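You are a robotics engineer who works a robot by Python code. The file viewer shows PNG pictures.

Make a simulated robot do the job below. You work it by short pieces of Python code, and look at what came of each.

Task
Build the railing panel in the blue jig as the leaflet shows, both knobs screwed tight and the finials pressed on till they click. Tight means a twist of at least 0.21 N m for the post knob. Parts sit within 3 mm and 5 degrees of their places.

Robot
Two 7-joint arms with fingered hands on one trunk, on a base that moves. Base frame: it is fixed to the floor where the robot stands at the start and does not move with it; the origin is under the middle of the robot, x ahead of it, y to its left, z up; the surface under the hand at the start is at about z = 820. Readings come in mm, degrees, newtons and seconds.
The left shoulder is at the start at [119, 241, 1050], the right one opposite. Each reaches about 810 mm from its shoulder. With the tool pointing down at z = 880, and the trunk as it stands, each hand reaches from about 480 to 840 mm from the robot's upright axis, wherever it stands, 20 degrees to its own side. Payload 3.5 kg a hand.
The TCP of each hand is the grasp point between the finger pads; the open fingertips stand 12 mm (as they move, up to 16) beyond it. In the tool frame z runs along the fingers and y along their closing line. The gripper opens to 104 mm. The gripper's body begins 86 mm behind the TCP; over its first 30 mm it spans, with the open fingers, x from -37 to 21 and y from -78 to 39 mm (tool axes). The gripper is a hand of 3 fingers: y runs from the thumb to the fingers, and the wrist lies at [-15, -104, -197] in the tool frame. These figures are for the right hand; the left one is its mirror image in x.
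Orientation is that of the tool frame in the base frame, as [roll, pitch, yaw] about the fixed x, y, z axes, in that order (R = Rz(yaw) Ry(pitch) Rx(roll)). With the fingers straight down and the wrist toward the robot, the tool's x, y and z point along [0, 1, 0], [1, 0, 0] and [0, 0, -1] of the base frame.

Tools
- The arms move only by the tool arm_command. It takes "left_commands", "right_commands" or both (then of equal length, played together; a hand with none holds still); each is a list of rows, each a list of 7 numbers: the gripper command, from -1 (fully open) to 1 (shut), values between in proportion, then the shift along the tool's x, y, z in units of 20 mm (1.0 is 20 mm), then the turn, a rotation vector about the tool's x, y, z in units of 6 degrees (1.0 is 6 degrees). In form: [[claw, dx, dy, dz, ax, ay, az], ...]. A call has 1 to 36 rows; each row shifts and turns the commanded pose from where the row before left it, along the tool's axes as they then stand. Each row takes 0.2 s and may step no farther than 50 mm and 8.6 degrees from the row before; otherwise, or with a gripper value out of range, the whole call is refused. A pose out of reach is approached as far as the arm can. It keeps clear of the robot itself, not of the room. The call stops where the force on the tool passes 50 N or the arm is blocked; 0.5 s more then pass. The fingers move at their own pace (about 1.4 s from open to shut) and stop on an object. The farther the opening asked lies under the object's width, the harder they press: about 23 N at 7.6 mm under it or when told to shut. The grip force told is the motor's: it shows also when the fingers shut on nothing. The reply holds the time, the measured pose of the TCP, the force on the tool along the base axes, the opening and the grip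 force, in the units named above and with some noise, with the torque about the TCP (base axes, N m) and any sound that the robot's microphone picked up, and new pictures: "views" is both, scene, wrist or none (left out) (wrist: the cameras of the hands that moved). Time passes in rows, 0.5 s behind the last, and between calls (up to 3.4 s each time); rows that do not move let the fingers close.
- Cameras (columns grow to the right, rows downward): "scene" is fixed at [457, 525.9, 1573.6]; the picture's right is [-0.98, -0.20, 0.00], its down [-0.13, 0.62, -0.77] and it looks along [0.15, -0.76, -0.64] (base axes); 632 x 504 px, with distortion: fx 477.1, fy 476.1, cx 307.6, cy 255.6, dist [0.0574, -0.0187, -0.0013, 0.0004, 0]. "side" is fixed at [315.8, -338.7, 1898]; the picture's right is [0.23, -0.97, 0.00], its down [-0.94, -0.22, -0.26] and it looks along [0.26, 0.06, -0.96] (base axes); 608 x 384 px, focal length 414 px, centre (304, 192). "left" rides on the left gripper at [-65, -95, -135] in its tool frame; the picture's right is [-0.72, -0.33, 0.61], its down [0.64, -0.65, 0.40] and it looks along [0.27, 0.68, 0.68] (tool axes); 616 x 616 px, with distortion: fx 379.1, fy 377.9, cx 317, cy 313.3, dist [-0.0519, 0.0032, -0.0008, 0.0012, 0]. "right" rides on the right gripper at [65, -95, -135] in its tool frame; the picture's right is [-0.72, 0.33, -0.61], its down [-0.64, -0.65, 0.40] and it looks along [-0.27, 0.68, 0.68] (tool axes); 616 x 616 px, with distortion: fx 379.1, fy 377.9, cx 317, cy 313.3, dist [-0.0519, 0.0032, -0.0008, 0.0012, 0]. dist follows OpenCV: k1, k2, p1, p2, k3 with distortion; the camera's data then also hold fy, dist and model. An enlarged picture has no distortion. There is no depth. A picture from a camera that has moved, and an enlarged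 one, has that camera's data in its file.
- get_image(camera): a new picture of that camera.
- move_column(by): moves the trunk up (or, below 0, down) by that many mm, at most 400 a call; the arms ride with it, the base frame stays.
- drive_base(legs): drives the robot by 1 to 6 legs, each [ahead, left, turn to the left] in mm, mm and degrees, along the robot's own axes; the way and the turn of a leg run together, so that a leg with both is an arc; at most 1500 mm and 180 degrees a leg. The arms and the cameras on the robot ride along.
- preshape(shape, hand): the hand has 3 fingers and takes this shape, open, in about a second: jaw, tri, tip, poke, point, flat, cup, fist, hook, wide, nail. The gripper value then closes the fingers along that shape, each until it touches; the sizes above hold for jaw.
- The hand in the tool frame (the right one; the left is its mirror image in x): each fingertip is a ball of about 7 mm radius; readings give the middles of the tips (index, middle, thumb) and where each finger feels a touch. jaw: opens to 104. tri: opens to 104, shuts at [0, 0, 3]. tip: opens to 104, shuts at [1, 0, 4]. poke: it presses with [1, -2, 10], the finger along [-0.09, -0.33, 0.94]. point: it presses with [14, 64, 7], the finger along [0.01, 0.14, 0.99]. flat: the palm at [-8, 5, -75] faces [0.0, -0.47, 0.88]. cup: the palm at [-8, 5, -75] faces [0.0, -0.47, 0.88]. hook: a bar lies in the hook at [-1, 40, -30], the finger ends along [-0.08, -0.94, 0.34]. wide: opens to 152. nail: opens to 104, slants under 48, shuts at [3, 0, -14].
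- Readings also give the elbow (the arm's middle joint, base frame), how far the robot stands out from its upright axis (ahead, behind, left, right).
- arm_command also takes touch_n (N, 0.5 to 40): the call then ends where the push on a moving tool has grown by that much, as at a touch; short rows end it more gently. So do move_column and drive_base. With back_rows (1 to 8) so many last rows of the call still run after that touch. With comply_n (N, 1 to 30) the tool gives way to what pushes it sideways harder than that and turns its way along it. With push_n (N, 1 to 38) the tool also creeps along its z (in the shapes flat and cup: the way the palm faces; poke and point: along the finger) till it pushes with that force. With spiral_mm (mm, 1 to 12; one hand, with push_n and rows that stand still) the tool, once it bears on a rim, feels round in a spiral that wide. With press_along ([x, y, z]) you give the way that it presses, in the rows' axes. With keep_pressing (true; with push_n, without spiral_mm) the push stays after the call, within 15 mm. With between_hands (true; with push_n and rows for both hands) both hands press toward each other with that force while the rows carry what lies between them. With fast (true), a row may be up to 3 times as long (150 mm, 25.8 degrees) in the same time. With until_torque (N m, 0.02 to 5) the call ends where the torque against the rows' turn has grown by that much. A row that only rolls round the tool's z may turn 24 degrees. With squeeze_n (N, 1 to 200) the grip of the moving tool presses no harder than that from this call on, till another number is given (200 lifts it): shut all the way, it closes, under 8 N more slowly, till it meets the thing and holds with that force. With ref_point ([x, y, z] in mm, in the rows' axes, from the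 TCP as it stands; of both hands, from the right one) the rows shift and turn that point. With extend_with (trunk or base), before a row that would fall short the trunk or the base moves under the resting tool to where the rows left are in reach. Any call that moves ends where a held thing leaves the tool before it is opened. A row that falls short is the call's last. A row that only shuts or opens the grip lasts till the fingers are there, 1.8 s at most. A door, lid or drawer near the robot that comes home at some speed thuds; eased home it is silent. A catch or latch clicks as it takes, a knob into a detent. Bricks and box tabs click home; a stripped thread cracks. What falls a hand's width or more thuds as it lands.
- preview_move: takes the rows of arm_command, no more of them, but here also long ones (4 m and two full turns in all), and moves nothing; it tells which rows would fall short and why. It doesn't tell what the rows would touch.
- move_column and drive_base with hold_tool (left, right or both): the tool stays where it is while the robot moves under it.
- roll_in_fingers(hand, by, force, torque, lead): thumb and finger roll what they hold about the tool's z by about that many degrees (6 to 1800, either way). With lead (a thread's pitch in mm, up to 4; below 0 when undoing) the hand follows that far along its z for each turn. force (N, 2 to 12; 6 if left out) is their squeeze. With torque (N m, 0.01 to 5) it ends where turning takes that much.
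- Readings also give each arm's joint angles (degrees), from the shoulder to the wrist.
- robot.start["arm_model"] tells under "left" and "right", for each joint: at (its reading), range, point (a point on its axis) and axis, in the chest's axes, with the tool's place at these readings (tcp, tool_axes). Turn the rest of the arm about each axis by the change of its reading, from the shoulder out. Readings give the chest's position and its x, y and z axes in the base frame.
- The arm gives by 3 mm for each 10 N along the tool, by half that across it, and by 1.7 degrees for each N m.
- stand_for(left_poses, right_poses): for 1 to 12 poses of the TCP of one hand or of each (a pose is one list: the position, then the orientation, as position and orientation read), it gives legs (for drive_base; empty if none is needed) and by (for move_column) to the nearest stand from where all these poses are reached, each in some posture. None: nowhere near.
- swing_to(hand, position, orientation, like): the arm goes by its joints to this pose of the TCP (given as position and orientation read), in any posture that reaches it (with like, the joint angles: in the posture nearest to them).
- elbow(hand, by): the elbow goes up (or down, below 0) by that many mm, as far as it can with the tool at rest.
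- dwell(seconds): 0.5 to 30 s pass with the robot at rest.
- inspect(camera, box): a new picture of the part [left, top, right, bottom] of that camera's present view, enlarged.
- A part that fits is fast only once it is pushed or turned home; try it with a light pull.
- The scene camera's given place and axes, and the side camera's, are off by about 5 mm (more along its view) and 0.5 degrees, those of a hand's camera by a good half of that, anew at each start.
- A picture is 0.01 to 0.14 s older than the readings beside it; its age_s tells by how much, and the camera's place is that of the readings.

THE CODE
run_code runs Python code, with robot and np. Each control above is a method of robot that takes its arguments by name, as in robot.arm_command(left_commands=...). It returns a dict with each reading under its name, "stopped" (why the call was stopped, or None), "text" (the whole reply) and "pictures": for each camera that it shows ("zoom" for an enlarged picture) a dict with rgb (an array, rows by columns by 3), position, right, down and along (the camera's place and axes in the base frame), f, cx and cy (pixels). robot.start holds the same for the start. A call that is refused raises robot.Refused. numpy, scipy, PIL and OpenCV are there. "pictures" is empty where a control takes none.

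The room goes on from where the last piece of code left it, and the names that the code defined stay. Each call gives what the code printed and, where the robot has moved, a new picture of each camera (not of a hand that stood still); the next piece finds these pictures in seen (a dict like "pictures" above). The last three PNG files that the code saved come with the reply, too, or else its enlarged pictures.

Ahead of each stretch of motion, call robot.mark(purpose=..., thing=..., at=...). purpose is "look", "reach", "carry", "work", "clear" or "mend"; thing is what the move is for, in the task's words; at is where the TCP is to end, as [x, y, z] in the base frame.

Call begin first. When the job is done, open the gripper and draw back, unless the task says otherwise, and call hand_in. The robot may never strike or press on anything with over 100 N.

Request:
begin()

```text
The code runs in /workdir/runs/start0.
time_s: 0.0
left_position: [499.7, -50.5, 1284.8]
left_orientation: [-180.0, 0.0, 90.0]
left_force: [-0.2, 0.4, 0.1]
left_torque: [0.0, -0.01, 0.0]
left_width: 103.6
left_gripper_force: 0.0
left_shape: jaw
left_fingertips: [[-6.4, 58.2, 2.6], [11.2, 59.2, 4.5], [0.3, -58.4, 2.4]]
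left_joint angles: [157.0, -21.9, -48.6, 18.3, 58.9, -113.1, 38.5]
left_elbow: [277.6, 109.0, 1274.1]
right_position: [344.4, -423.5, 1114.0]
right_orientation: [-179.9, 0.1, 90.1]
right_force: [0.1, 0.6, -0.2]
right_torque: [0.0, 0.0, 0.01]
right_width: 103.8
right_gripper_force: 0.1
right_shape: jaw
right_fingertips: [[5.7, 57.7, 2.9], [-10.9, 59.1, 4.0], [0.3, -59.1, 2.5]]
right_joint angles: [23.4, 89.8, 57.9, 118.0, 103.9, -114.7, 30.8]
right_elbow: [129.6, -542.3, 1073.7]
trunk travel left (down, up): [-150.0, 604.0]
robot x, y, heading: [1.5, 1.1, 0.0]
stands out: [575.0, 240.0, 309.0, 604.0]
chest position: [99.8, 0.3, 1055.9]
chest axes: [[0.9606, 0.0, -0.2779], [0.0, 1.0, 0.0], [0.2779, 0.0, 0.9606]]
at 0 s; pictures: scene, right, left, side
```

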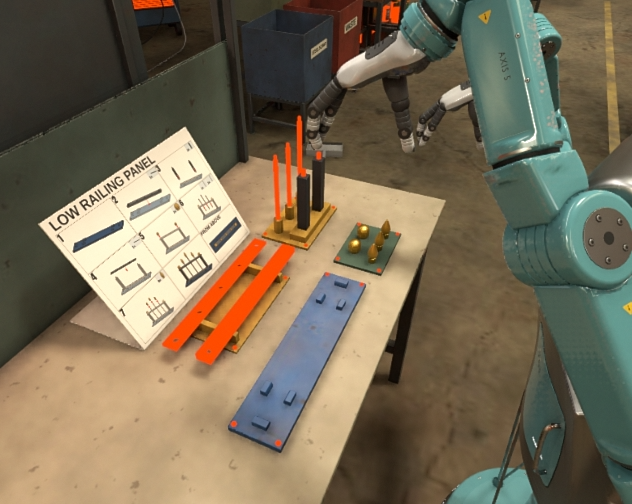

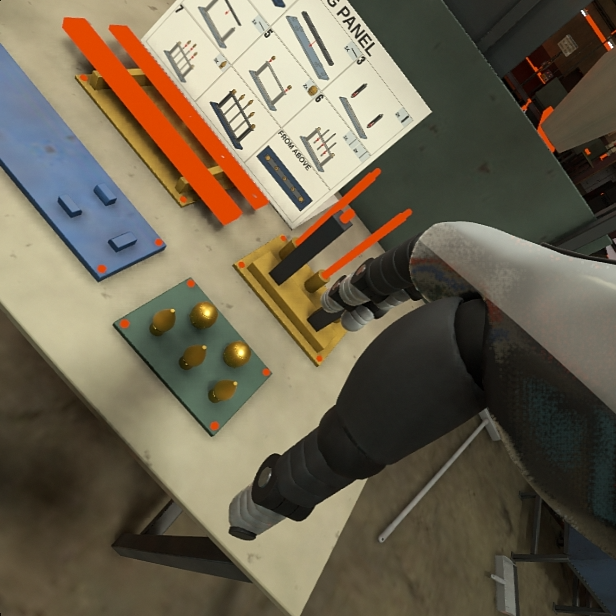

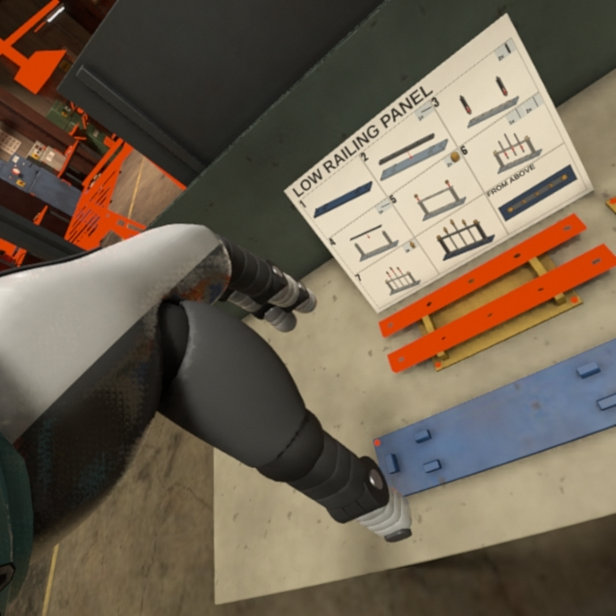

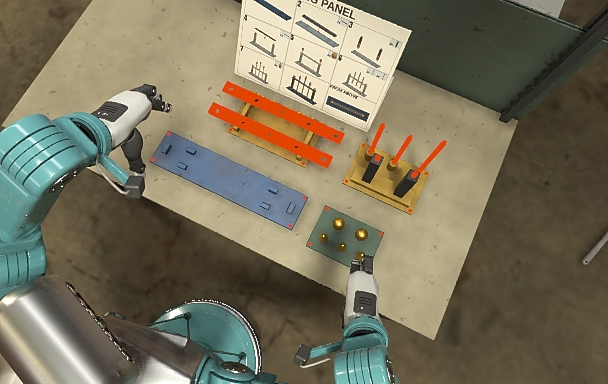

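```python
import numpy as np, cv2
from PIL import Image
def save(p,name):
    Image.fromarray(np.asarray(p['rgb'])).save(name)
print(robot.start.keys())
for k,v in robot.start.items():
    if k not in('pictures','text'): print(k,v)
z=robot.inspect(camera='left',box=[280,0,600,320]); save(z['pictures']['zoom'],'a.png')
print(z['text'])
print({k:v for k,v in z['pictures']['zoom'].items() if k!='rgb'}, z['pictures']['zoom']['rgb'].shape)
z=robot.inspect(camera='scene',box=[30,120,260,350]); save(z['pictures']['zoom'],'b.png')
z=robot.inspect(camera='side',box=[230,0,420,135]); save(z['pictures']['zoom'],'c.png')
```

```text
dict_keys(['stopped', 'text', 'time_s', 'left_position', 'left_orientation', 'left_force', 'left_torque', 'left_width', 'left_gripper_force', 'left_shape', 'left_fingertips', 'left_joint angles', 'left_elbow', 'right_position', 'right_orientation', 'right_force', 'right_torque', 'right_width', 'right_gripper_force', 'right_shape', 'right_fingertips', 'right_joint angles', 'right_elbow', 'trunk travel left (down, up)', 'robot x, y, heading', 'stands out', 'chest position', 'chest axes', 'pictures', 'arm_model'])
stopped None
time_s 0.0
left_position [499.7, -50.5, 1284.8]
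left_orientation [-180.0, 0.0, 90.0]
left_force [-0.2, 0.4, 0.1]
left_torque [0.0, -0.01, 0.0]
left_width 103.6
left_gripper_force 0.0
left_shape jaw
left_fingertips [[-6.4, 58.2, 2.6], [11.2, 59.2, 4.5], [0.3, -58.4, 2.4]]
left_joint angles [157.0, -21.9, -48.6, 18.3, 58.9, -113.1, 38.5]
left_elbow [277.6, 109.0, 1274.1]
right_position [344.4, -423.5, 1114.0]
right_orientation [-179.9, 0.1, 90.1]
right_force [0.1, 0.6, -0.2]
right_torque [0.0, 0.0, 0.01]
right_width 103.8
right_gripper_force 0.1
right_shape jaw
right_fingertips [[5.7, 57.7, 2.9], [-10.9, 59.1, 4.0], [0.3, -59.1, 2.5]]
right_joint angles [23.4, 89.8, 57.9, 118.0, 103.9, -114.7, 30.8]
right_elbow [129.6, -542.3, 1073.7]
trunk travel left (down, up) [-150.0, 604.0]
robot x, y, heading [1.5, 1.1, 0.0]
stands out [575.0, 240.0, 309.0, 604.0]
chest position [99.8, 0.3, 1055.9]
chest axes [[0.9606, 0.0, -0.2779], [0.0, 1.0, 0.0], [0.2779, 0.0, 0.9606]]
arm_model {'left': {'at': [157.04, -21.92, -48.61, 18.25, 58.85, -113.08, 38.48], 'range': [[-66.0, 170.0], [-23.0, 147.0], [-147.0, 147.0], [2.0, 144.0], [-164.0, 164.0], [-115.0, 115.0], [-172.0, 172.0]], 'point': [[20.0, 173.5, 0.0], [20.0, 240.5, 0.0], [52.7, 206.7, 77.3], [108.5, 107.9, 257.6], [141.9, 72.6, 337.6], [164.4, -35.8, 491.2], [208.4, -35.8, 458.2]], 'axis': [[0.0, -1.0, 0.0], [-0.9208, 0.0, 0.3901], [-0.3619, 0.3732, -0.8542], [0.5946, -0.6134, -0.5199], [-0.1188, 0.5725, -0.8113], [-0.373, -0.7829, -0.4979], [-0.8, -0.0003, 0.6]], 'slides': [False, False, False, False, False, False, False], 'tcp': [319.6, -50.8, 330.7], 'tool_axes': [[-0.0004, 1.0, 0.0001], [0.9606, 0.0003, 0.2778], [0.2778, 0.0002, -0.9606]]}, 'right': {'at': [23.39, 89.79, 57.87, 117.99, 103.9, -114.7, 30.81], 'range': [[-66.0, 170.0], [-23.0, 147.0], [-147.0, 147.0], [2.0,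 144.0], [-164.0, 164.0], [-115.0, 115.0], [-172.0, 172.0]], 'point': [[20.0, -173.5, 0.0], [20.0, -240.5, 0.0], [20.1, -331.0, -0.3], [24.8, -542.2, 27.4], [38.8, -526.1, 118.5], [64.1, -437.7, 284.0], [108.1, -437.8, 251.0]], 'axis': [[0.0, -1.0, 0.0], [-0.9178, 0.0, -0.3969], [0.0015, -1.0, -0.0034], [-0.9884, -0.002, 0.1521], [0.1336, 0.4665, 0.8744], [0.3079, -0.8581, 0.4108], [0.8, -0.0001, -0.6]], 'slides': [False, False, False, False, False, False, False], 'tcp': [219.2, -422.7, 123.6], 'tool_axes': [[-0.0008, 1.0, -0.0013], [0.9606, 0.0011, 0.2778], [0.2778, -0.001, -0.9606]]}}
1.80 times; it has an f, cx and cy of its own
{'position': array([ 405.7, -113.8, 1419. ]), 'right': array([-0.3258, -0.7185, -0.6144]), 'down': array([-0.6513,  0.6416, -0.4051]), 'along': array([ 0.6853,  0.2682, -0.6771]), 'f': 682.3, 'cx': 71.4, 'cy': 603.1, 'age_s': 0.105} (616, 616, 3)
at 0 s; pictures: a.png, b.png, c.png
```

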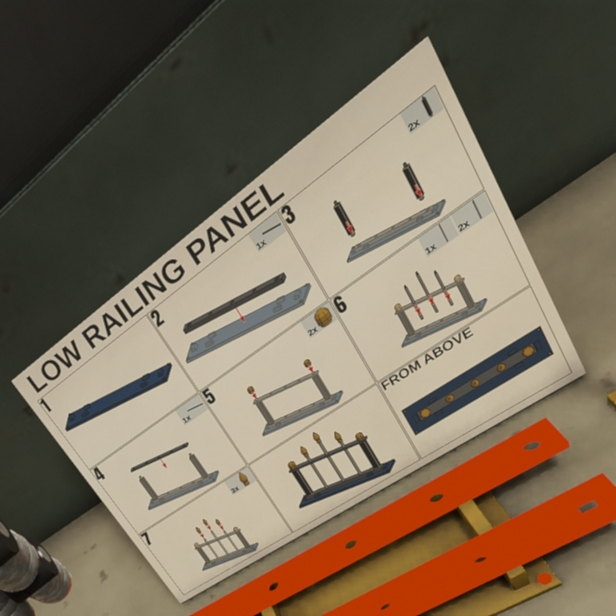

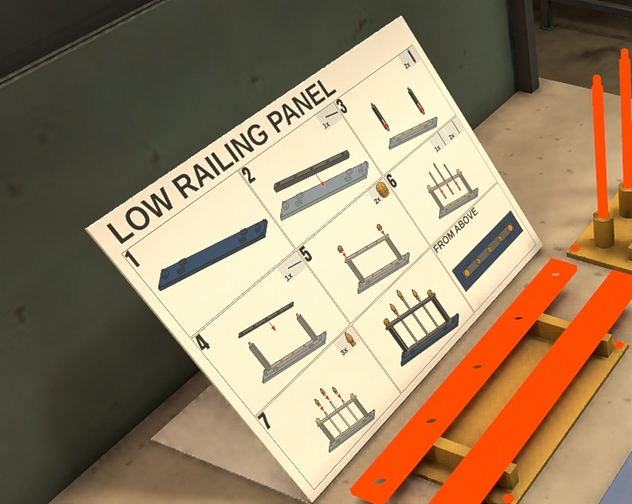

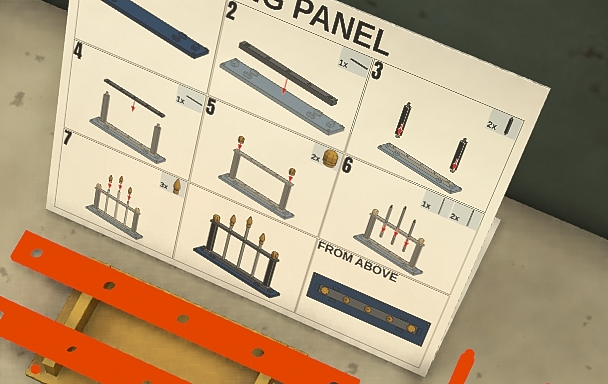

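```python
def zoom(cam,box,name=None):
    z=robot.inspect(camera=cam,box=box); p=z['pictures']['zoom']
    if name: save(p,name)
    return p
zoom('left',[360,80,470,190],'a.png')
zoom('left',[450,30,570,150],'b.png')
zoom('left',[470,110,590,230],'c.png')
```

```text
at 0 s; pictures: a.png, b.png, c.png
```

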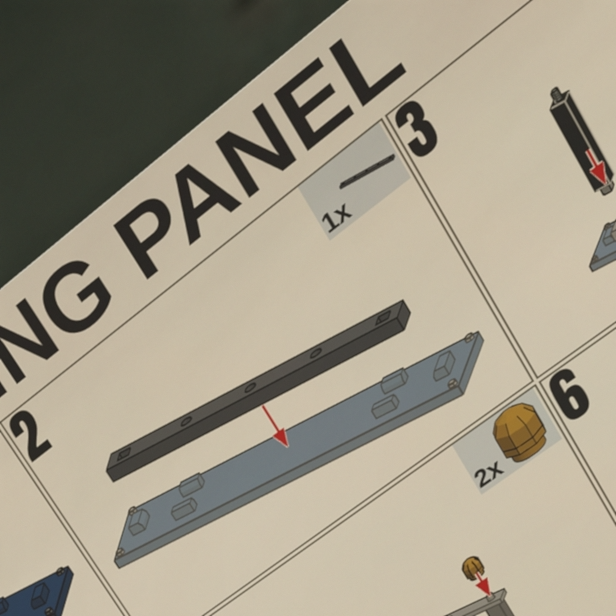

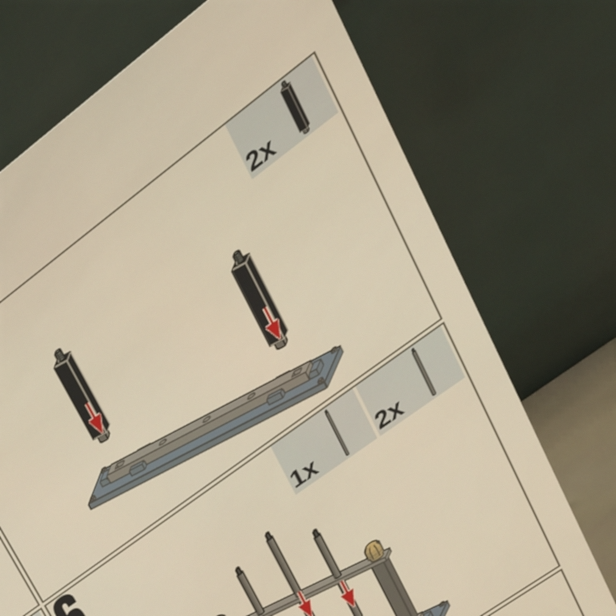

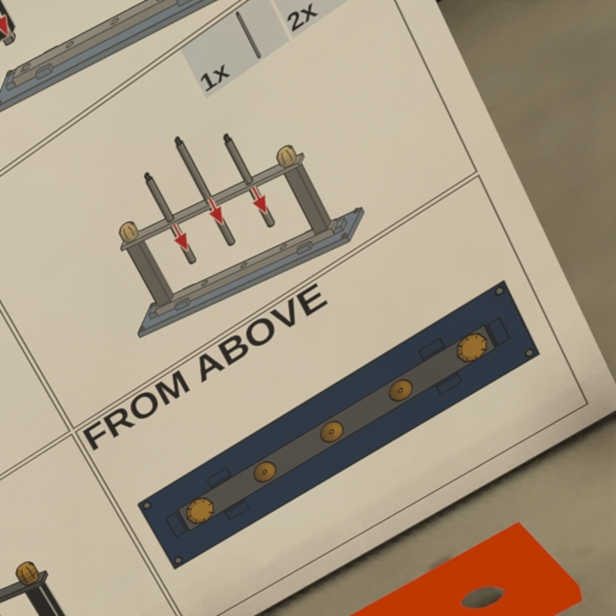

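```python
zoom('left',[400,150,520,270],'a.png')
zoom('left',[335,190,455,310],'b.png')
zoom('right',[180,60,340,220],'c.png')
```

```text
at 0 s; pictures: a.png, b.png, c.png
```

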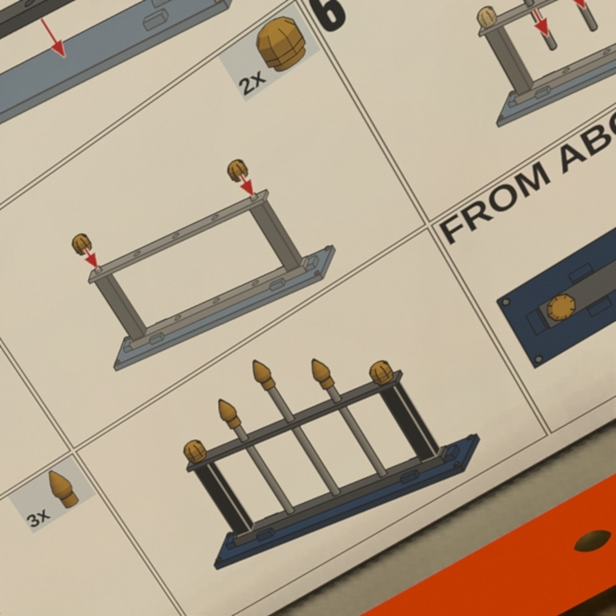

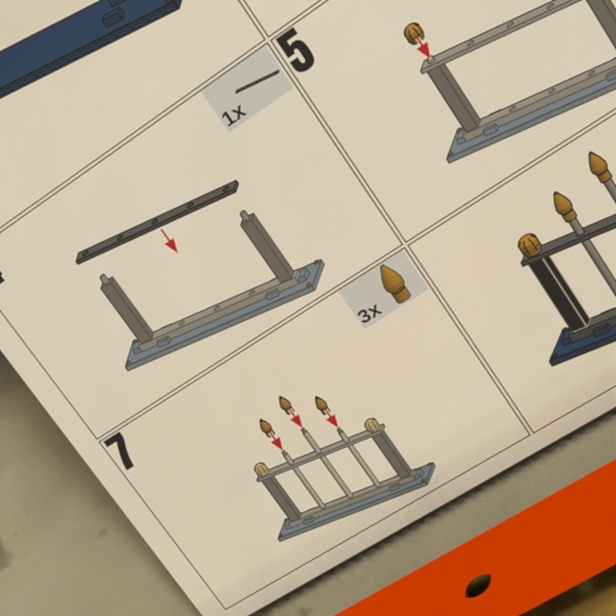

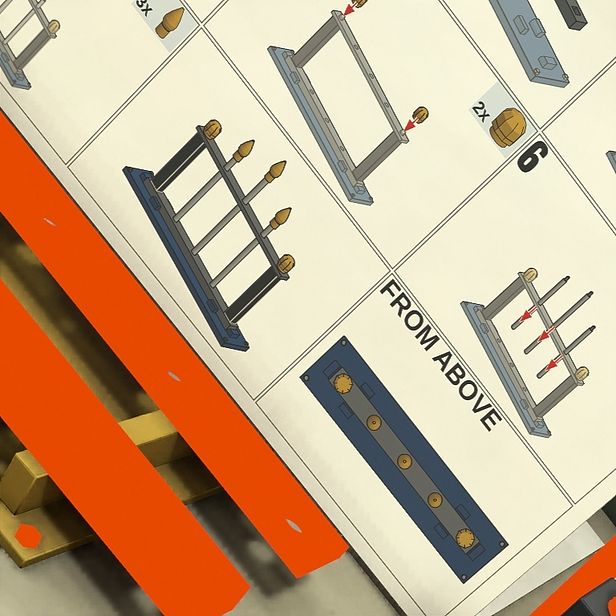

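```python
zoom('side',[195,70,355,180],'a.png')
zoom('side',[335,115,455,220],'b.png')
zoom('side',[140,120,320,240],'c.png')
```

```text
at 0 s; pictures: a.png, b.png, c.png
```

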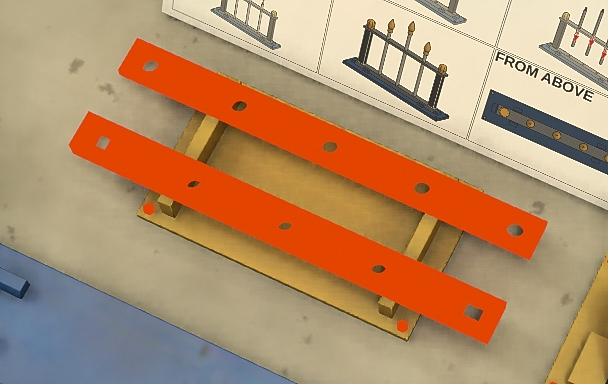

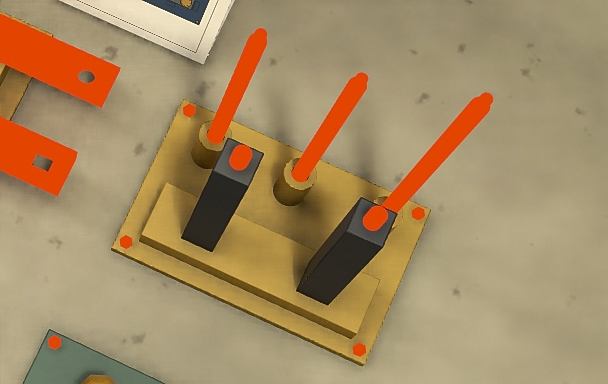

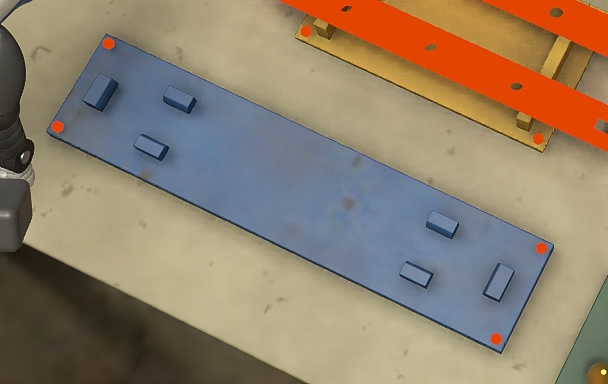

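```python
zoom('scene',[150,225,320,375],'a.png')
zoom('scene',[240,105,390,255],'b.png')
zoom('scene',[325,205,415,285],'c.png')
```

```text
at 0 s; pictures: a.png, b.png, c.png
```

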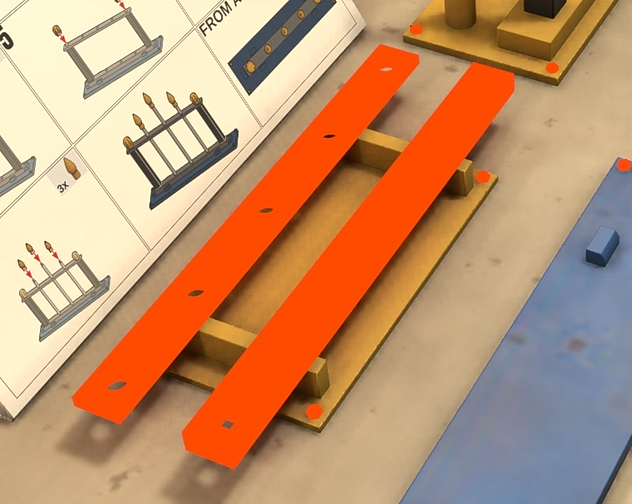

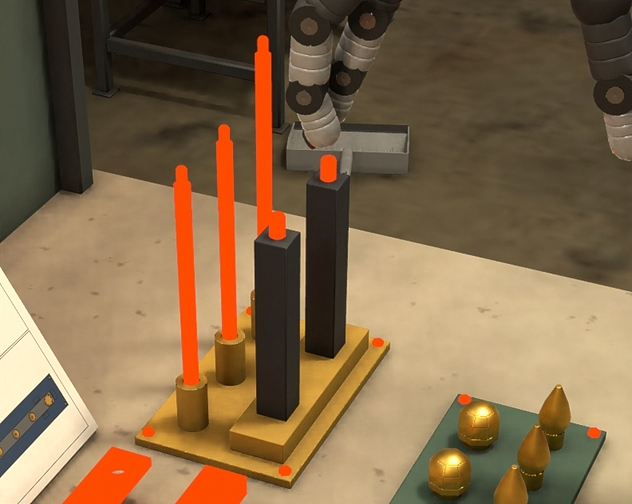

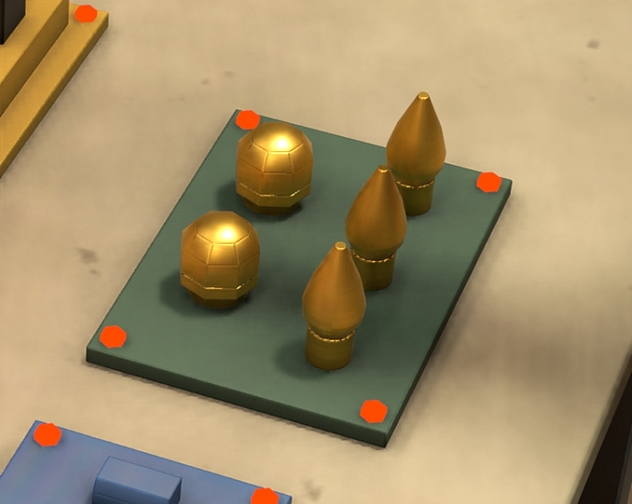

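```python
zoom('right',[100,270,280,450],'a.png')
zoom('right',[225,160,425,370],'b.png')
zoom('left',[370,190,616,400],'c.png')
```

```text
at 0 s; pictures: a.png, b.png, c.png
```

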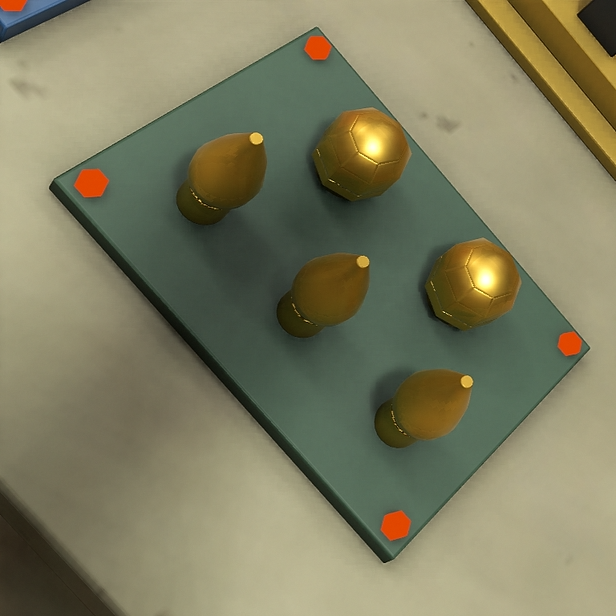

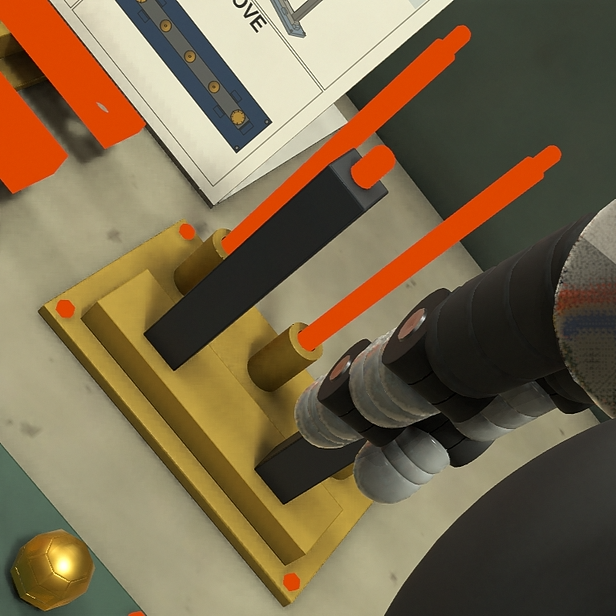

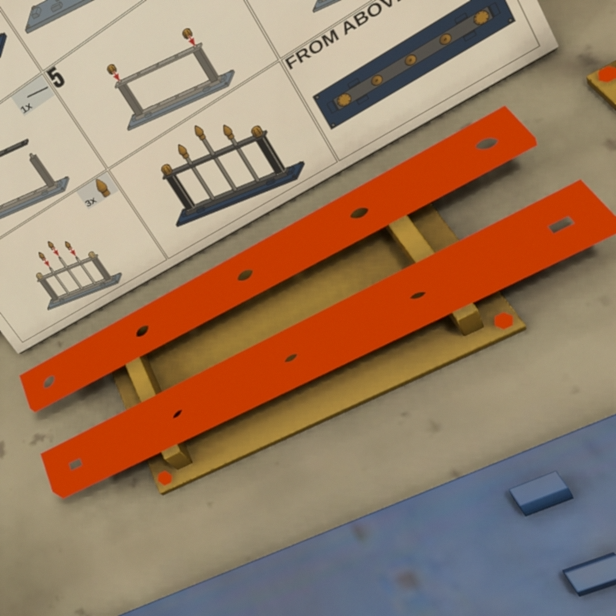

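```python
from scipy.spatial.transform import Rotation as Rot
from scipy.optimize import least_squares
np.set_printoptions(precision=2,suppress=True,linewidth=160)
P0=robot.start['pictures']
for k,p in P0.items(): print(k,{a:b for a,b in p.items() if a!='rgb'})
def camR(p): 
    M=np.array([p['right'],p['down'],p['along']],float)
    u,s,vt=np.linalg.svd(M); return u@vt
def nrm(p,u,v):
    f=p['f']; fy=p.get('fy',f)
    if p.get('dist') is not None:
        K=np.array([[f,0,p['cx']],[0,fy,p['cy']],[0,0,1.]])
        return cv2.undistortPoints(np.array([[[u,v]]],float),K,np.array(p['dist'],float))[0,0]
    return np.array([(u-p['cx'])/f,(v-p['cy'])/fy])
def ray(p,u,v):
    n=nrm(p,u,v); d=camR(p).T@np.array([n[0],n[1],1]); return np.array(p['position'],float),d/np.linalg.norm(d)
def plane(p,u,v,z):
    o,d=ray(p,u,v); return o+d*(z-o[2])/d[2]
def proj(p,X):
    X=np.atleast_2d(np.array(X,float)); c=(X-np.array(p['position']))@camR(p).T
    x=c[:,0]/c[:,2]; y=c[:,1]/c[:,2]
    if p.get('dist') is not None:
        k1,k2,p1,p2,k3=p['dist']; r2=x*x+y*y; s=1+k1*r2+k2*r2*r2+k3*r2**3
        x,y=x*s+2*p1*x*y+p2*(r2+2*x*x), y*s+p1*(r2+2*y*y)+2*p2*x*y
    return np.stack([p['f']*x+p['cx'],p.get('fy',p['f'])*y+p['cy']],1).squeeze()
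def tri(rs):
    A=np.zeros((3,3));b=np.zeros(3)
    for o,d in rs:
        M=np.eye(3)-np.outer(d,d);A+=M;b+=M@o
    X=np.linalg.solve(A,b)
    return X,[np.linalg.norm(np.cross(X-o,d)) for o,d in rs]
rough={'J1':(169,133),'J2':(156,159),'J3':(304,198),'J4':(290,227),'R2':(234,130),'R4':(302,163),'S1':(375,145),'S2':(348,180),'S3':(424,174),'S4':(410,209),'G1':(328,210),'G2':(309,245),'G3':(381,235),'G4':(363,270)}
for k,(u,v) in rough.items():
    X=plane(P0['side'],u,v,830); print(k,X,[ (c,proj(P0[c],X).round()) for c in ('scene','left','right')])
```

```text
scene {'position': array([ 457. ,  525.9, 1573.6]), 'right': array([-0.98, -0.2 ,  0.  ]), 'down': array([-0.13,  0.62, -0.77]), 'along': array([ 0.15, -0.76, -0.64]), 'f': 477.1, 'cx': 307.6, 'cy': 255.6, 'fy': 476.1, 'dist': array([ 0.06, -0.02, -0.  ,  0.  ,  0.  ]), 'model': 'radial', 'age_s': 0.087}
right {'position': array([ 248.3, -360. , 1247.8]), 'right': array([ 0.33, -0.72,  0.61]), 'down': array([-0.65, -0.64, -0.4 ]), 'along': array([ 0.68, -0.27, -0.68]), 'f': 379.1, 'cx': 317.0, 'cy': 313.3, 'fy': 377.9, 'dist': array([-0.05,  0.  , -0.  ,  0.  ,  0.  ]), 'model': 'radial', 'age_s': 0.093}
left {'position': array([ 405.7, -113.8, 1419. ]), 'right': array([-0.33, -0.72, -0.61]), 'down': array([-0.65,  0.64, -0.41]), 'along': array([ 0.69,  0.27, -0.68]), 'f': 379.1, 'cx': 317.0, 'cy': 313.3, 'fy': 377.9, 'dist': array([-0.05,  0.  , -0.  ,  0.  ,  0.  ]), 'model': 'radial', 'age_s': 0.105}
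side {'position': array([ 315.8, -338.7, 1898. ]), 'right': array([ 0.23, -0.97,  0.  ]), 'down': array([-0.94, -0.22, -0.26]), 'along': array([ 0.26,  0.06, -0.96]), 'f': 414.5, 'cx': 304.0, 'cy': 192.0, 'age_s': 0.091}
J1 [681.69 131.93 830.  ] [('scene', array([223., 434.])), ('left', array([372., 438.])), ('right', array([-42., -16.]))]
J2 [600.5  142.69 830.  ] [('scene', array([268., 449.])), ('left', array([388., 485.])), ('right', array([-115.,  -16.]))]
J3 [ 585.06 -275.99  830.  ] [('scene', array([323., 280.])), ('left', array([638., 327.])), ('right', array([160., 233.]))]
J4 [ 500.59 -258.13  830.  ] [('scene', array([358., 291.])), ('left', array([686., 384.])), ('right', array([103., 260.]))]
R2 [731.39 -41.64 830.  ] [('scene', array([229., 349.])), ('left', array([437., 356.])), ('right', array([92., 72.]))]
R4 [ 679.74 -248.34  830.  ] [('scene', array([280., 283.])), ('left', array([566., 296.])), ('right', array([184., 188.]))]
S1 [ 776.51 -432.42  830.  ] [('scene', array([261., 231.])), ('left', array([620., 180.])), ('right', array([299., 239.]))]
S2 [ 660.72 -380.04  830.  ] [('scene', array([300., 249.])), ('left', array([657., 242.])), ('right', array([246., 255.]))]
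S3 [ 723.97 -576.8   830.  ] [('scene', array([293., 203.])), ('left', array([738., 125.])), ('right', array([348., 312.]))]
S4 [ 619.37 -555.56  830.  ] [('scene', array([328., 212.])), ('left', array([808., 165.])), ('right', array([321., 346.]))]
G1 [ 567.57 -345.13  830.  ] [('scene', array([335., 262.])), ('left', array([699., 301.])), ('right', array([194., 276.]))]
G2 [ 465.96 -316.99  830.  ] [('scene', array([376., 276.])), ('left', array([762., 375.])), ('right', array([125., 312.]))]
G3 [ 533.76 -493.33  830.  ] [('scene', array([357., 228.])), ('left', array([842., 235.])), ('right', array([268., 363.]))]
G4 [ 435.07 -464.85  830.  ] [('scene', array([394., 239.])), ('left', array([928., 306.])), ('right', array([215., 410.]))]
at 0 s; pictures: none, as the robot has not moved
```

```python
def orange(rgb):
    r,g,b=[rgb[...,i].astype(float) for i in range(3)]
    return (r>140)&(g<0.45*r)&(b<0.25*r)
def zoomat(cam,u,v,fac=6):
    H,W=P0[cam]['rgb'].shape[:2]
    w=W/fac;h=H/fac
    l=int(np.clip(round(u-w/2),0,W-w-1));t=int(np.clip(round(v-h/2),0,H-h-1))
    return zoom(cam,[l,t,int(l+w+.99),int(t+h+.99)])
pix={'side':rough,
 'scene':{'J1':(233,424),'J2':(278,443),'J3':(327,274),'J4':(361,285),'R2':(235,348),'R4':(285,278),'S1':(265,234),'S2':(301,245),'S3':(293,198),'S4':(331,206),'G1':(355,224),'G2':(340,259),'G3':(398,234),'G4':(381,271)},
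 'left':{'J1':(377,442),'R2':(439,365),'R4':(575,300)},
 'right':{'J3':(159,242),'J4':(101,269),'R2':(84,77),'R4':(185,200),'S1':(283,238),'S2':(241,265),'S4':(319,358),'G1':(191,283),'G2':(124,323),'G3':(266,372),'G4':(214,426)}}
# scene: tray corners named by side view
pix['scene'].update({'G1':(340,259),'G2':(381,271),'G3':(360,224),'G4':(398,234)})
obs={}
for cam in pix:
    for k,(u,v) in pix[cam].items():
        p=zoomat(cam,u,v)
        o,d=ray(P0[cam],u,v); uv=proj(p,o+d*1000)
        m=orange(p['rgb']).astype(np.uint8)
        n,lab,st,cen=cv2.connectedComponentsWithStats(m)
        c=[(np.linalg.norm(cen[i]-uv),i) for i in range(1,n) if 60<st[i,4]<3500]
        dd,i=min(c)
        obs.setdefault(k,{})[cam]=(nrm(p,*cen[i]),ray(p,*cen[i]))
        print(cam,k,round(dd,1),st[i,4])
for k in obs:
    X,e=tri([r[1] for r in obs[k].values()]); print(k,X,list(obs[k]),np.array(e))
print(P0['scene']['right'].tolist(),P0['scene']['dist'].tolist())
```

```text
side J1 3.5 306
side J2 18.8 321
side J3 3.0 299
side J4 7.2 309
side R2 20.7 321
side R4 7.2 320
side S1 68.2 323
side S2 12.2 333
side S3 13.5 340
side S4 9.3 350
side G1 11.3 329
side G2 6.3 336
side G3 6.1 344
Traceback (most recent call last):
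  File "code8", line 24, in <module>
    dd,i=min(c)
         ~~~^^^
ValueError: min() iterable argument is empty
at 0 s; pictures: 031_zoom.png, 032_zoom.png, 033_zoom.png
```

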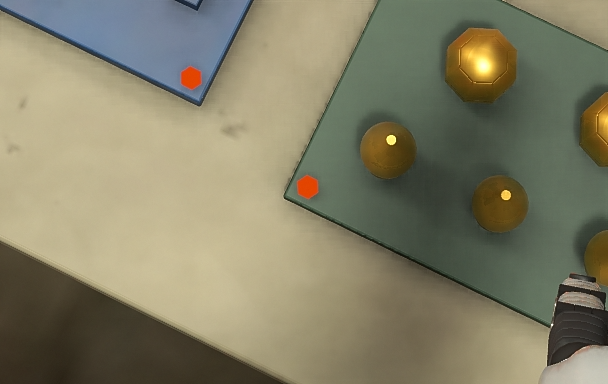

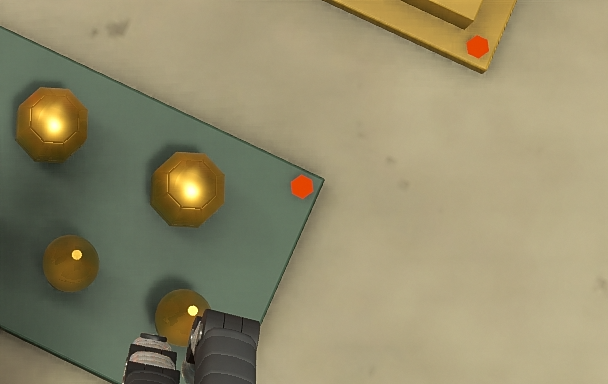

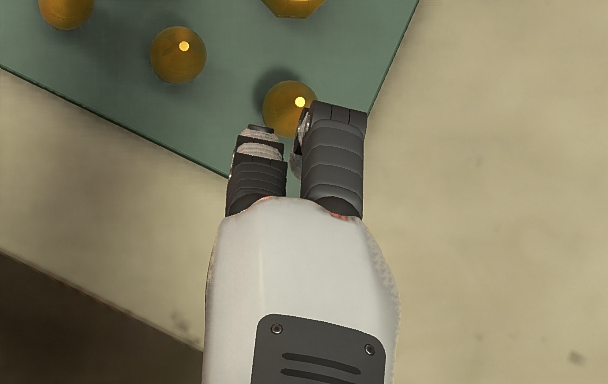

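```python
pix['side'].pop('G4',None); pix['side']['S1']=(372,145)
pix['side']['S1']=(335+189/608*120*1.0+0, 115+110/384*105)
pix['scene'].pop('S3'); pix['scene']['S1']=(265,234)
obs={}
for cam in pix:
    for k,(u,v) in pix[cam].items():
        p=zoomat(cam,u,v)
        o,d=ray(P0[cam],u,v); uv=proj(p,o+d*1000)
        m=orange(p['rgb']).astype(np.uint8)
        n,lab,st,cen=cv2.connectedComponentsWithStats(m)
        c=[(np.linalg.norm(cen[i]-uv),i) for i in range(1,n) if 60<st[i,4]<3500]
        if not c: print('none',cam,k); continue
        dd,i=min(c)
        obs.setdefault(k,{})[cam]=(nrm(p,*cen[i]),ray(p,*cen[i]))
        print(cam,k,round(dd,1),st[i,4],end='; ')
print()
for k in obs:
    if len(obs[k])<2: continue
    X,e=tri([r[1] for r in obs[k].values()]); print(k,X,list(obs[k]),np.array(e))
print(P0['scene']['right'].tolist(),P0['scene']['dist'].tolist())
save(P0['scene'],'a.png')
```

```text
side J1 3.5 307; side J2 18.8 322; side J3 3.0 298; side J4 7.2 309; side R2 20.7 323; side R4 7.2 320; side S1 52.1 324; side S2 12.2 333; side S3 13.5 339; side S4 9.3 350; side G1 11.3 330; side G2 6.3 336; side G3 6.1 343; scene J1 5.0 876; scene J2 0.9 950; scene J3 1.0 390; scene J4 6.3 405; scene R2 3.6 640; scene R4 3.3 432; scene S1 2.6 337; scene S2 28.0 349; scene S4 15.1 269; scene G1 15.4 369; scene G2 13.1 397; scene G3 5.9 306; scene G4 3.5 316; left J1 3.9 820; left R2 5.8 870; left R4 4.5 1280; right J3 2.4 1404; right J4 3.9 1916; right R2 4.6 1199; right R4 12.0 1103; right S1 2.1 771; right S2 3.4 1057; right S4 3.7 969; right G1 2.3 1407; right G2 4.9 2031; right G3 0.9 1303; right G4 2.9 1869; 
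J1 [666.41 121.5  848.69] ['side', 'scene', 'left'] [6.89 1.48 5.49]
J2 [587.49 140.47 851.65] ['side', 'scene'] [3.78 3.78]
J3 [ 576.68 -282.31  839.62] ['side', 'scene', 'right'] [8.94 4.96 9.2 ]
J4 [ 494.68 -263.53  840.57] ['side', 'scene', 'right'] [8.8  4.29 9.  ]
R2 [719.99 -38.3  831.7 ] ['side', 'scene', 'left', 'right'] [9.88 6.34 5.23 8.54]
R4 [ 670.08 -255.95  831.78] ['side', 'scene', 'left', 'right'] [9.21 7.38 6.29 8.69]
S1 [ 759.29 -407.34  834.65] ['side', 'scene', 'right'] [9.2  6.16 9.76]
S2 [ 647.53 -381.45  835.39] ['side', 'scene', 'right'] [8.97 5.61 9.59]
S4 [ 606.21 -559.85  836.49] ['side', 'scene', 'right'] [ 8.58  5.97 10.11]
G1 [ 561.88 -346.31  836.19] ['side', 'scene', 'right'] [8.77 5.02 9.43]
G2 [ 460.47 -322.9   837.53] ['side', 'scene', 'right'] [8.51 4.05 9.13]
G3 [ 527.18 -495.15  837.7 ] ['side', 'scene', 'right'] [8.4  5.18 9.86]
G4 [ 422.75 -474.98  837.43] ['scene', 'right'] [5.9 5.9]
[-0.9798, -0.1999, 0.0] [0.0574, -0.0187, -0.0013, 0.0004, 0.0]
at 0 s; pictures: a.png
```

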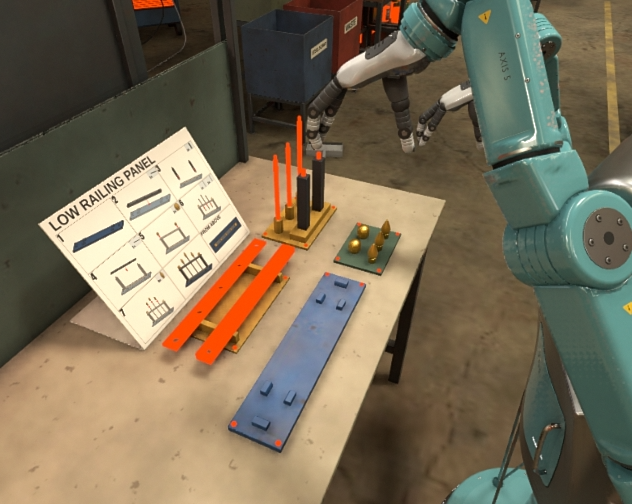

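```python
def Rm(o): return Rot.from_euler('xyz',o,degrees=True).as_matrix()
def tips(r,h):
    return np.array(r[h+'_position'])+np.array(r[h+'_fingertips'])@Rm(r[h+'_orientation']).T
def draw(p,pts,name,labels=None,col=(0,255,0),projf=None):
    im=np.ascontiguousarray(p['rgb']).copy()
    uv=np.atleast_2d((projf or proj)(p,pts))
    for i,(u,v) in enumerate(uv):
        if abs(u)<5000 and abs(v)<5000:
            cv2.drawMarker(im,(int(round(u)),int(round(v))),col,cv2.MARKER_CROSS,9,1)
            if labels: cv2.putText(im,str(labels[i]),(int(u)+5,int(v)-5),0,0.4,col,1)
    Image.fromarray(im).save(name)
r0=robot.start
TL=tips(r0,'left');TR=tips(r0,'right');print(TL,TR)
pa=zoom('scene',[295,105,445,175]);draw(pa,np.vstack([TL,TR]),'a.png')
pb=zoom('side',[110,80,210,200]);draw(pb,np.vstack([TL,TR]),'b.png')
pc=zoom('side',[320,235,420,300]);draw(pc,np.vstack([TL,TR]),'c.png')
```

```text
[[ 557.9  -56.9 1282.2]
 [ 558.9  -39.3 1280.3]
 [ 441.3  -50.2 1282.4]] [[ 402.08 -417.7  1110.99]
 [ 403.51 -434.3  1109.92]
 [ 285.3  -423.31 1111.6 ]]
at 0 s; pictures: a.png, b.png, c.png
```

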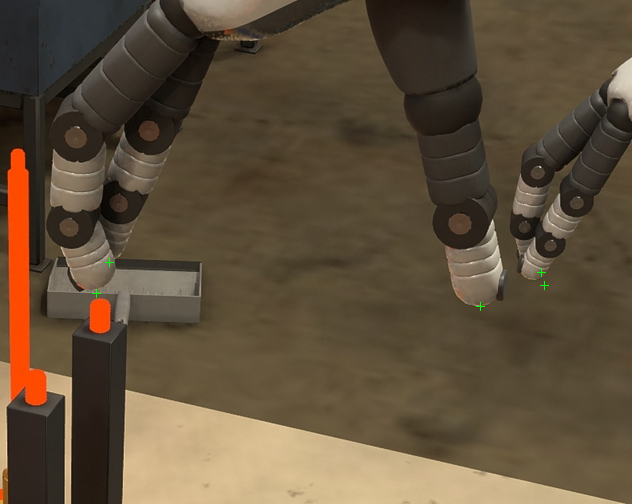

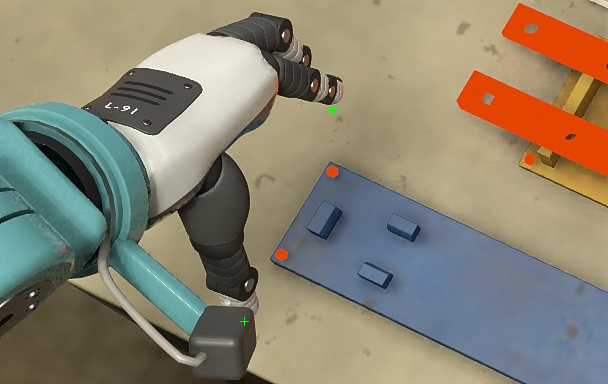

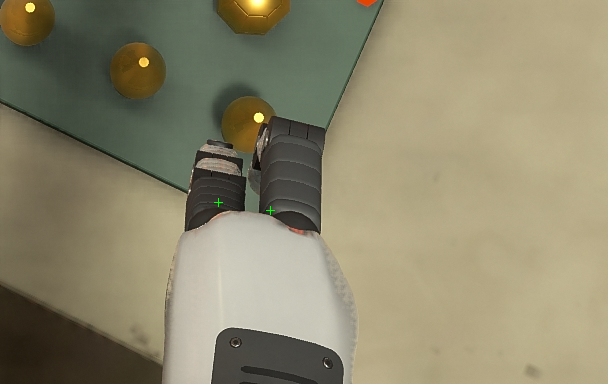

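```python
def drawballs(p,pts,name,r=7,projf=None):
    im=np.ascontiguousarray(p['rgb']).copy()
    for X in pts:
        u,v=(projf or proj)(p,X); d=(np.array(X)-p['position'])@np.array(p['along'])
        print(name,round(u,1),round(v,1),'r',round(p['f']*r/d,1))
        if abs(u)<5000 and abs(v)<5000:
            cv2.circle(im,(int(round(u)),int(round(v))),int(round(p['f']*r/d)),(0,255,0),1)
            cv2.drawMarker(im,(int(round(u)),int(round(v))),(0,255,0),cv2.MARKER_CROSS,7,1)
    Image.fromarray(im).save(name)
pa=zoom('scene',[370,105,475,189]);drawballs(pa,np.vstack([TL,TR]),'a.png')
pb=zoom('right',[200,270,480,550]);drawballs(pb,TR,'b.png')
pc=zoom('left',[180,270,460,550]);drawballs(pc,TL,'c.png')
```

```text
a.png -292.4 223.7 r 31.4
a.png -311.4 267.1 r 32.0
a.png 236.0 286.0 r 32.6
a.png 326.7 256.4 r 20.2
a.png 322.9 237.4 r 19.9
a.png 674.3 278.9 r 20.4
b.png 287.2 62.0 r 26.5
b.png 329.6 100.2 r 25.8
b.png 102.2 521.4 r 42.0
c.png 277.6 65.8 r 26.7
c.png 234.7 108.8 r 25.9
c.png 462.9 533.9 r 42.3
at 0 s; pictures: a.png, b.png, c.png
```

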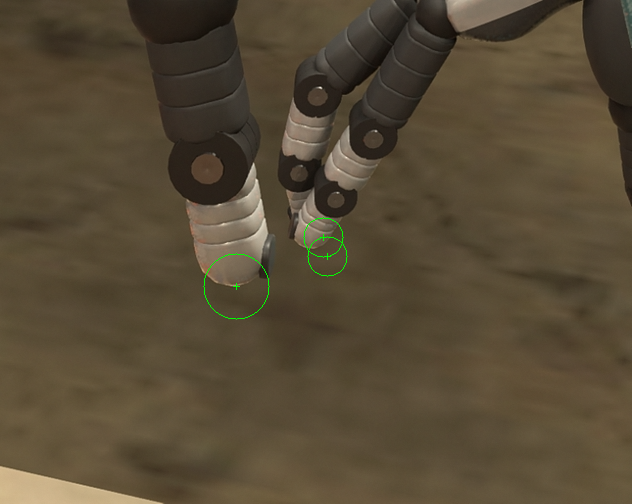

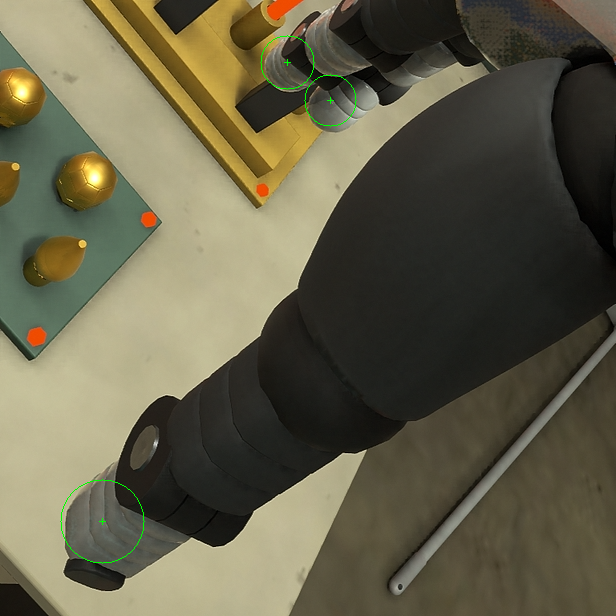

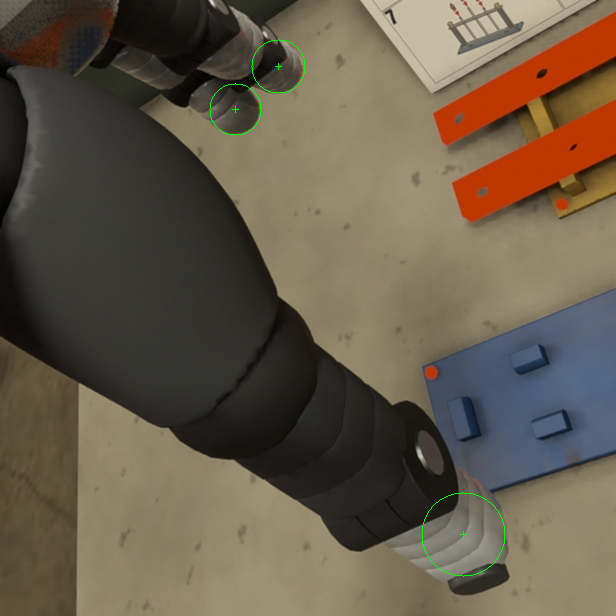

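```python
# observation store: (cam, pose-dict, name, normalized xy, sigma in rad)
OB=[]
def pose(p): return dict(position=np.array(p['position'],float),R=camR(p))
def addob(cam,p,name,u,v,sig=1.5):
    OB.append((cam,pose(p),name,nrm(p,u,v),sig/p['f']))
for k in obs:
    for cam,(n,_) in obs[k].items():
        OB.append((cam,pose(P0[cam]),k,n,0.15/P0[cam]['f']))
FIX={}
for i in range(3): FIX['TL%d'%i]=TL[i];FIX['TR%d'%i]=TR[i]
addob('scene',pa,'TL2',234,255,6);addob('scene',pa,'TR0',314,229,5)
addob('right',pb,'TR0',290,67,5);addob('right',pb,'TR1',332,106,5);addob('right',pb,'TR2',106,530,8)
addob('left',pc,'TL0',277,66,5);addob('left',pc,'TL1',234,109,5);addob('left',pc,'TL2',464,536,8)
pz=zoom('scene',[295,105,445,175]); addob('scene',pz,'TL1',93,270,5)
CAMS=['scene','side','left','right']
CAL={c:np.zeros(6) for c in CAMS}
def corr(cam,ps,cal=None):
    c=(cal or CAL)[cam]
    return ps['position']+ps['R'].T@c[:3], Rot.from_rotvec(np.radians(c[3:])).as_matrix()@ps['R']
def cp(cam,p):
    o,R=corr(cam,pose(p)); q=dict(p); q.update(position=o,right=R[0],down=R[1],along=R[2]); return q
LEVEL=[['J1','J2','J3','J4'],['S1','S2','S4'],['G1','G2','G3','G4'],['R2','R4']]
PTS={}
def BA(extra=None,verbose=True):
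    names=sorted({o[2] for o in OB if o[2] not in FIX})
    names=[n for n in names if sum(o[2]==n for o in OB)>=2]
    ob=[o for o in OB if o[2] in names or o[2] in FIX]
    X0=[]
    for n in names:
        rs=[]
        for cam,ps,nn,xy,s in ob:
            if nn==n:
                o,R=corr(cam,ps); d=R.T@np.array([*xy,1]); rs.append((o,d/np.linalg.norm(d)))
        X0.append(tri(rs)[0])
    x0=np.concatenate([CAL[c] for c in CAMS]+X0)
    sg={'scene':[4,4,7,.4,.4,.4],'side':[4,4,7,.4,.4,.4],'left':[2,2,3,.25,.25,.25],'right':[2,2,3,.25,.25,.25]}
    def un(x):
        return {c:x[6*i:6*i+6] for i,c in enumerate(CAMS)},{**FIX,**{n:x[24+3*i:27+3*i] for i,n in enumerate(names)}}
    ci=np.array([CAMS.index(o[0]) for o in ob]); Po=np.array([o[1]['position'] for o in ob]); Ro=np.array([o[1]['R'] for o in ob]); XY=np.array([o[3] for o in ob]); S=np.array([o[4] for o in ob])
    def f(x):
        cal,pt=un(x)
        C=x[:24].reshape(4,6); dR=Rot.from_rotvec(np.radians(C[:,3:])).as_matrix()
        X=np.array([pt[o[2]] for o in ob])
        c=np.einsum('nij,nj->ni',Ro,X-Po)-C[ci,:3]; c=np.einsum('nij,nj->ni',dR[ci],c)
        r=list(((c[:,:2]/c[:,2:]-XY)/S[:,None]).ravel())
        for c in CAMS: r+=list(cal[c]/np.array(sg[c]))
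        for L in LEVEL:
            z=np.array([pt[n][2] for n in L if n in pt]); r+=list((z-z.mean())/0.1)
        if extra: r+=list(extra(pt))
        return np.array(r)
    s=least_squares(f,x0,loss='soft_l1',f_scale=2)
    cal,pt=un(s.x); CAL.update({c:cal[c].copy() for c in CAMS}); PTS.update(pt)
    cov=np.linalg.pinv(s.jac.T@s.jac); sd=np.sqrt(np.diag(cov))
    if verbose:
        for i,c in enumerate(CAMS): print(c,CAL[c],sd[6*i:6*i+6])
        for i,n in enumerate(names): print(n,pt[n],sd[24+3*i:27+3*i])
        for i,o in enumerate(ob):
            e=s.fun[2*i:2*i+2]
            if np.abs(e).max()>2.5: print('res',o[0],o[2],e)
        print('cost',s.cost,len(s.fun))
BA()
```

```text
scene [-2.39  1.71 -2.91  0.51 -0.26 -0.08] [1.79 1.59 3.43 0.09 0.12 0.12]
side [ 0.89  2.82  2.34  0.54 -0.05 -0.07] [2.6  3.51 2.58 0.19 0.14 0.12]
left [-0.81 -0.48 -2.46 -0.06 -0.31  0.14] [0.97 0.99 1.27 0.15 0.17 0.1 ]
right [-0.38 -0.84 -0.33 -0.23  0.07 -0.03] [0.79 0.88 1.21 0.13 0.11 0.09]
G1 [ 558.3  -345.52  828.08] [1.36 0.93 1.85]
G2 [ 456.78 -322.21  828.07] [1.09 0.87 1.85]
G3 [ 523.69 -495.86  828.08] [1.39 1.2  1.86]
G4 [ 422.21 -472.5   828.07] [1.14 1.1  1.86]
J1 [665.98 122.98 832.14] [1.62 1.87 1.79]
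J2 [583.95 141.92 832.14] [1.42 1.88 1.79]
J3 [ 573.06 -281.12  832.14] [1.34 0.93 1.78]
J4 [ 491.05 -262.25  832.15] [1.11 0.89 1.78]
R2 [717.53 -37.74 826.06] [1.72 1.46 1.87]
R4 [ 667.22 -256.44  826.05] [1.59 1.05 1.87]
S1 [ 755.18 -406.28  828.02] [2.02 1.2  1.95]
S2 [ 643.82 -380.64  828.02] [1.6  1.03 1.95]
S4 [ 602.51 -560.28  828.01] [1.65 1.41 1.95]
cost 6.220359941230088 133
at 0 s; pictures: 080_zoom.png
```

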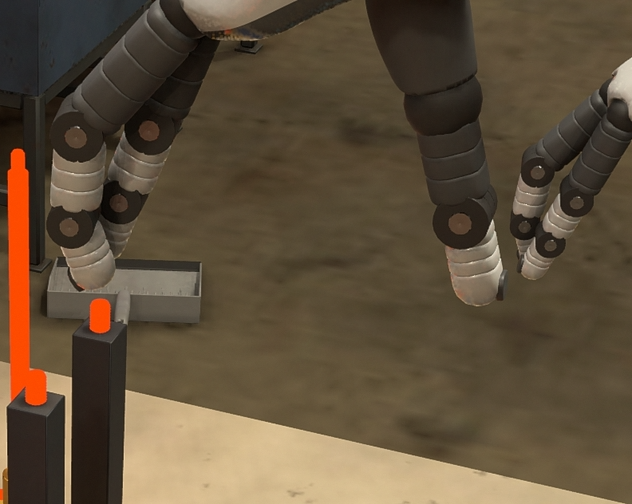

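```python
def Z(cam,X,fac=6,name=None,ref=None):
    p0=ref or P0[cam]
    u,v=proj(cp(cam,p0),X); p=zoomat(cam,u,v,fac)
    if name: save(p,name)
    return p
def montage(ps,name,cols=2):
    ims=[np.asarray(p['rgb']) if isinstance(p,dict) else p for p in ps]
    H=max(i.shape[0] for i in ims);W=max(i.shape[1] for i in ims)
    rows=(len(ims)+cols-1)//cols
    M=np.zeros((rows*H,cols*W,3),np.uint8)
    for k,i in enumerate(ims): M[k//cols*H:k//cols*H+i.shape[0],k%cols*W:k%cols*W+i.shape[1]]=i
    Image.fromarray(M).save(name)
JC=np.mean([PTS['J%d'%i] for i in (1,2,3,4)],0)
U=(PTS['J3']+PTS['J4']-PTS['J1']-PTS['J2']);U[2]=0;U/=np.linalg.norm(U);V=np.array([-U[1],U[0],0])
print(JC,U,V,np.degrees(np.arctan2(V[1],V[0])))
ra=Z('side',[760,10,855],name='a.png'); rb=Z('side',[700,-290,855],name='b.png'); rc=Z('scene',[760,10,855],name='c.png')
```

```text
[578.51 -69.62 832.14] [-0.22 -0.97  0.  ] [ 0.97 -0.22  0.  ] -12.947605007763201
at 0 s; pictures: a.png, b.png, c.png
```

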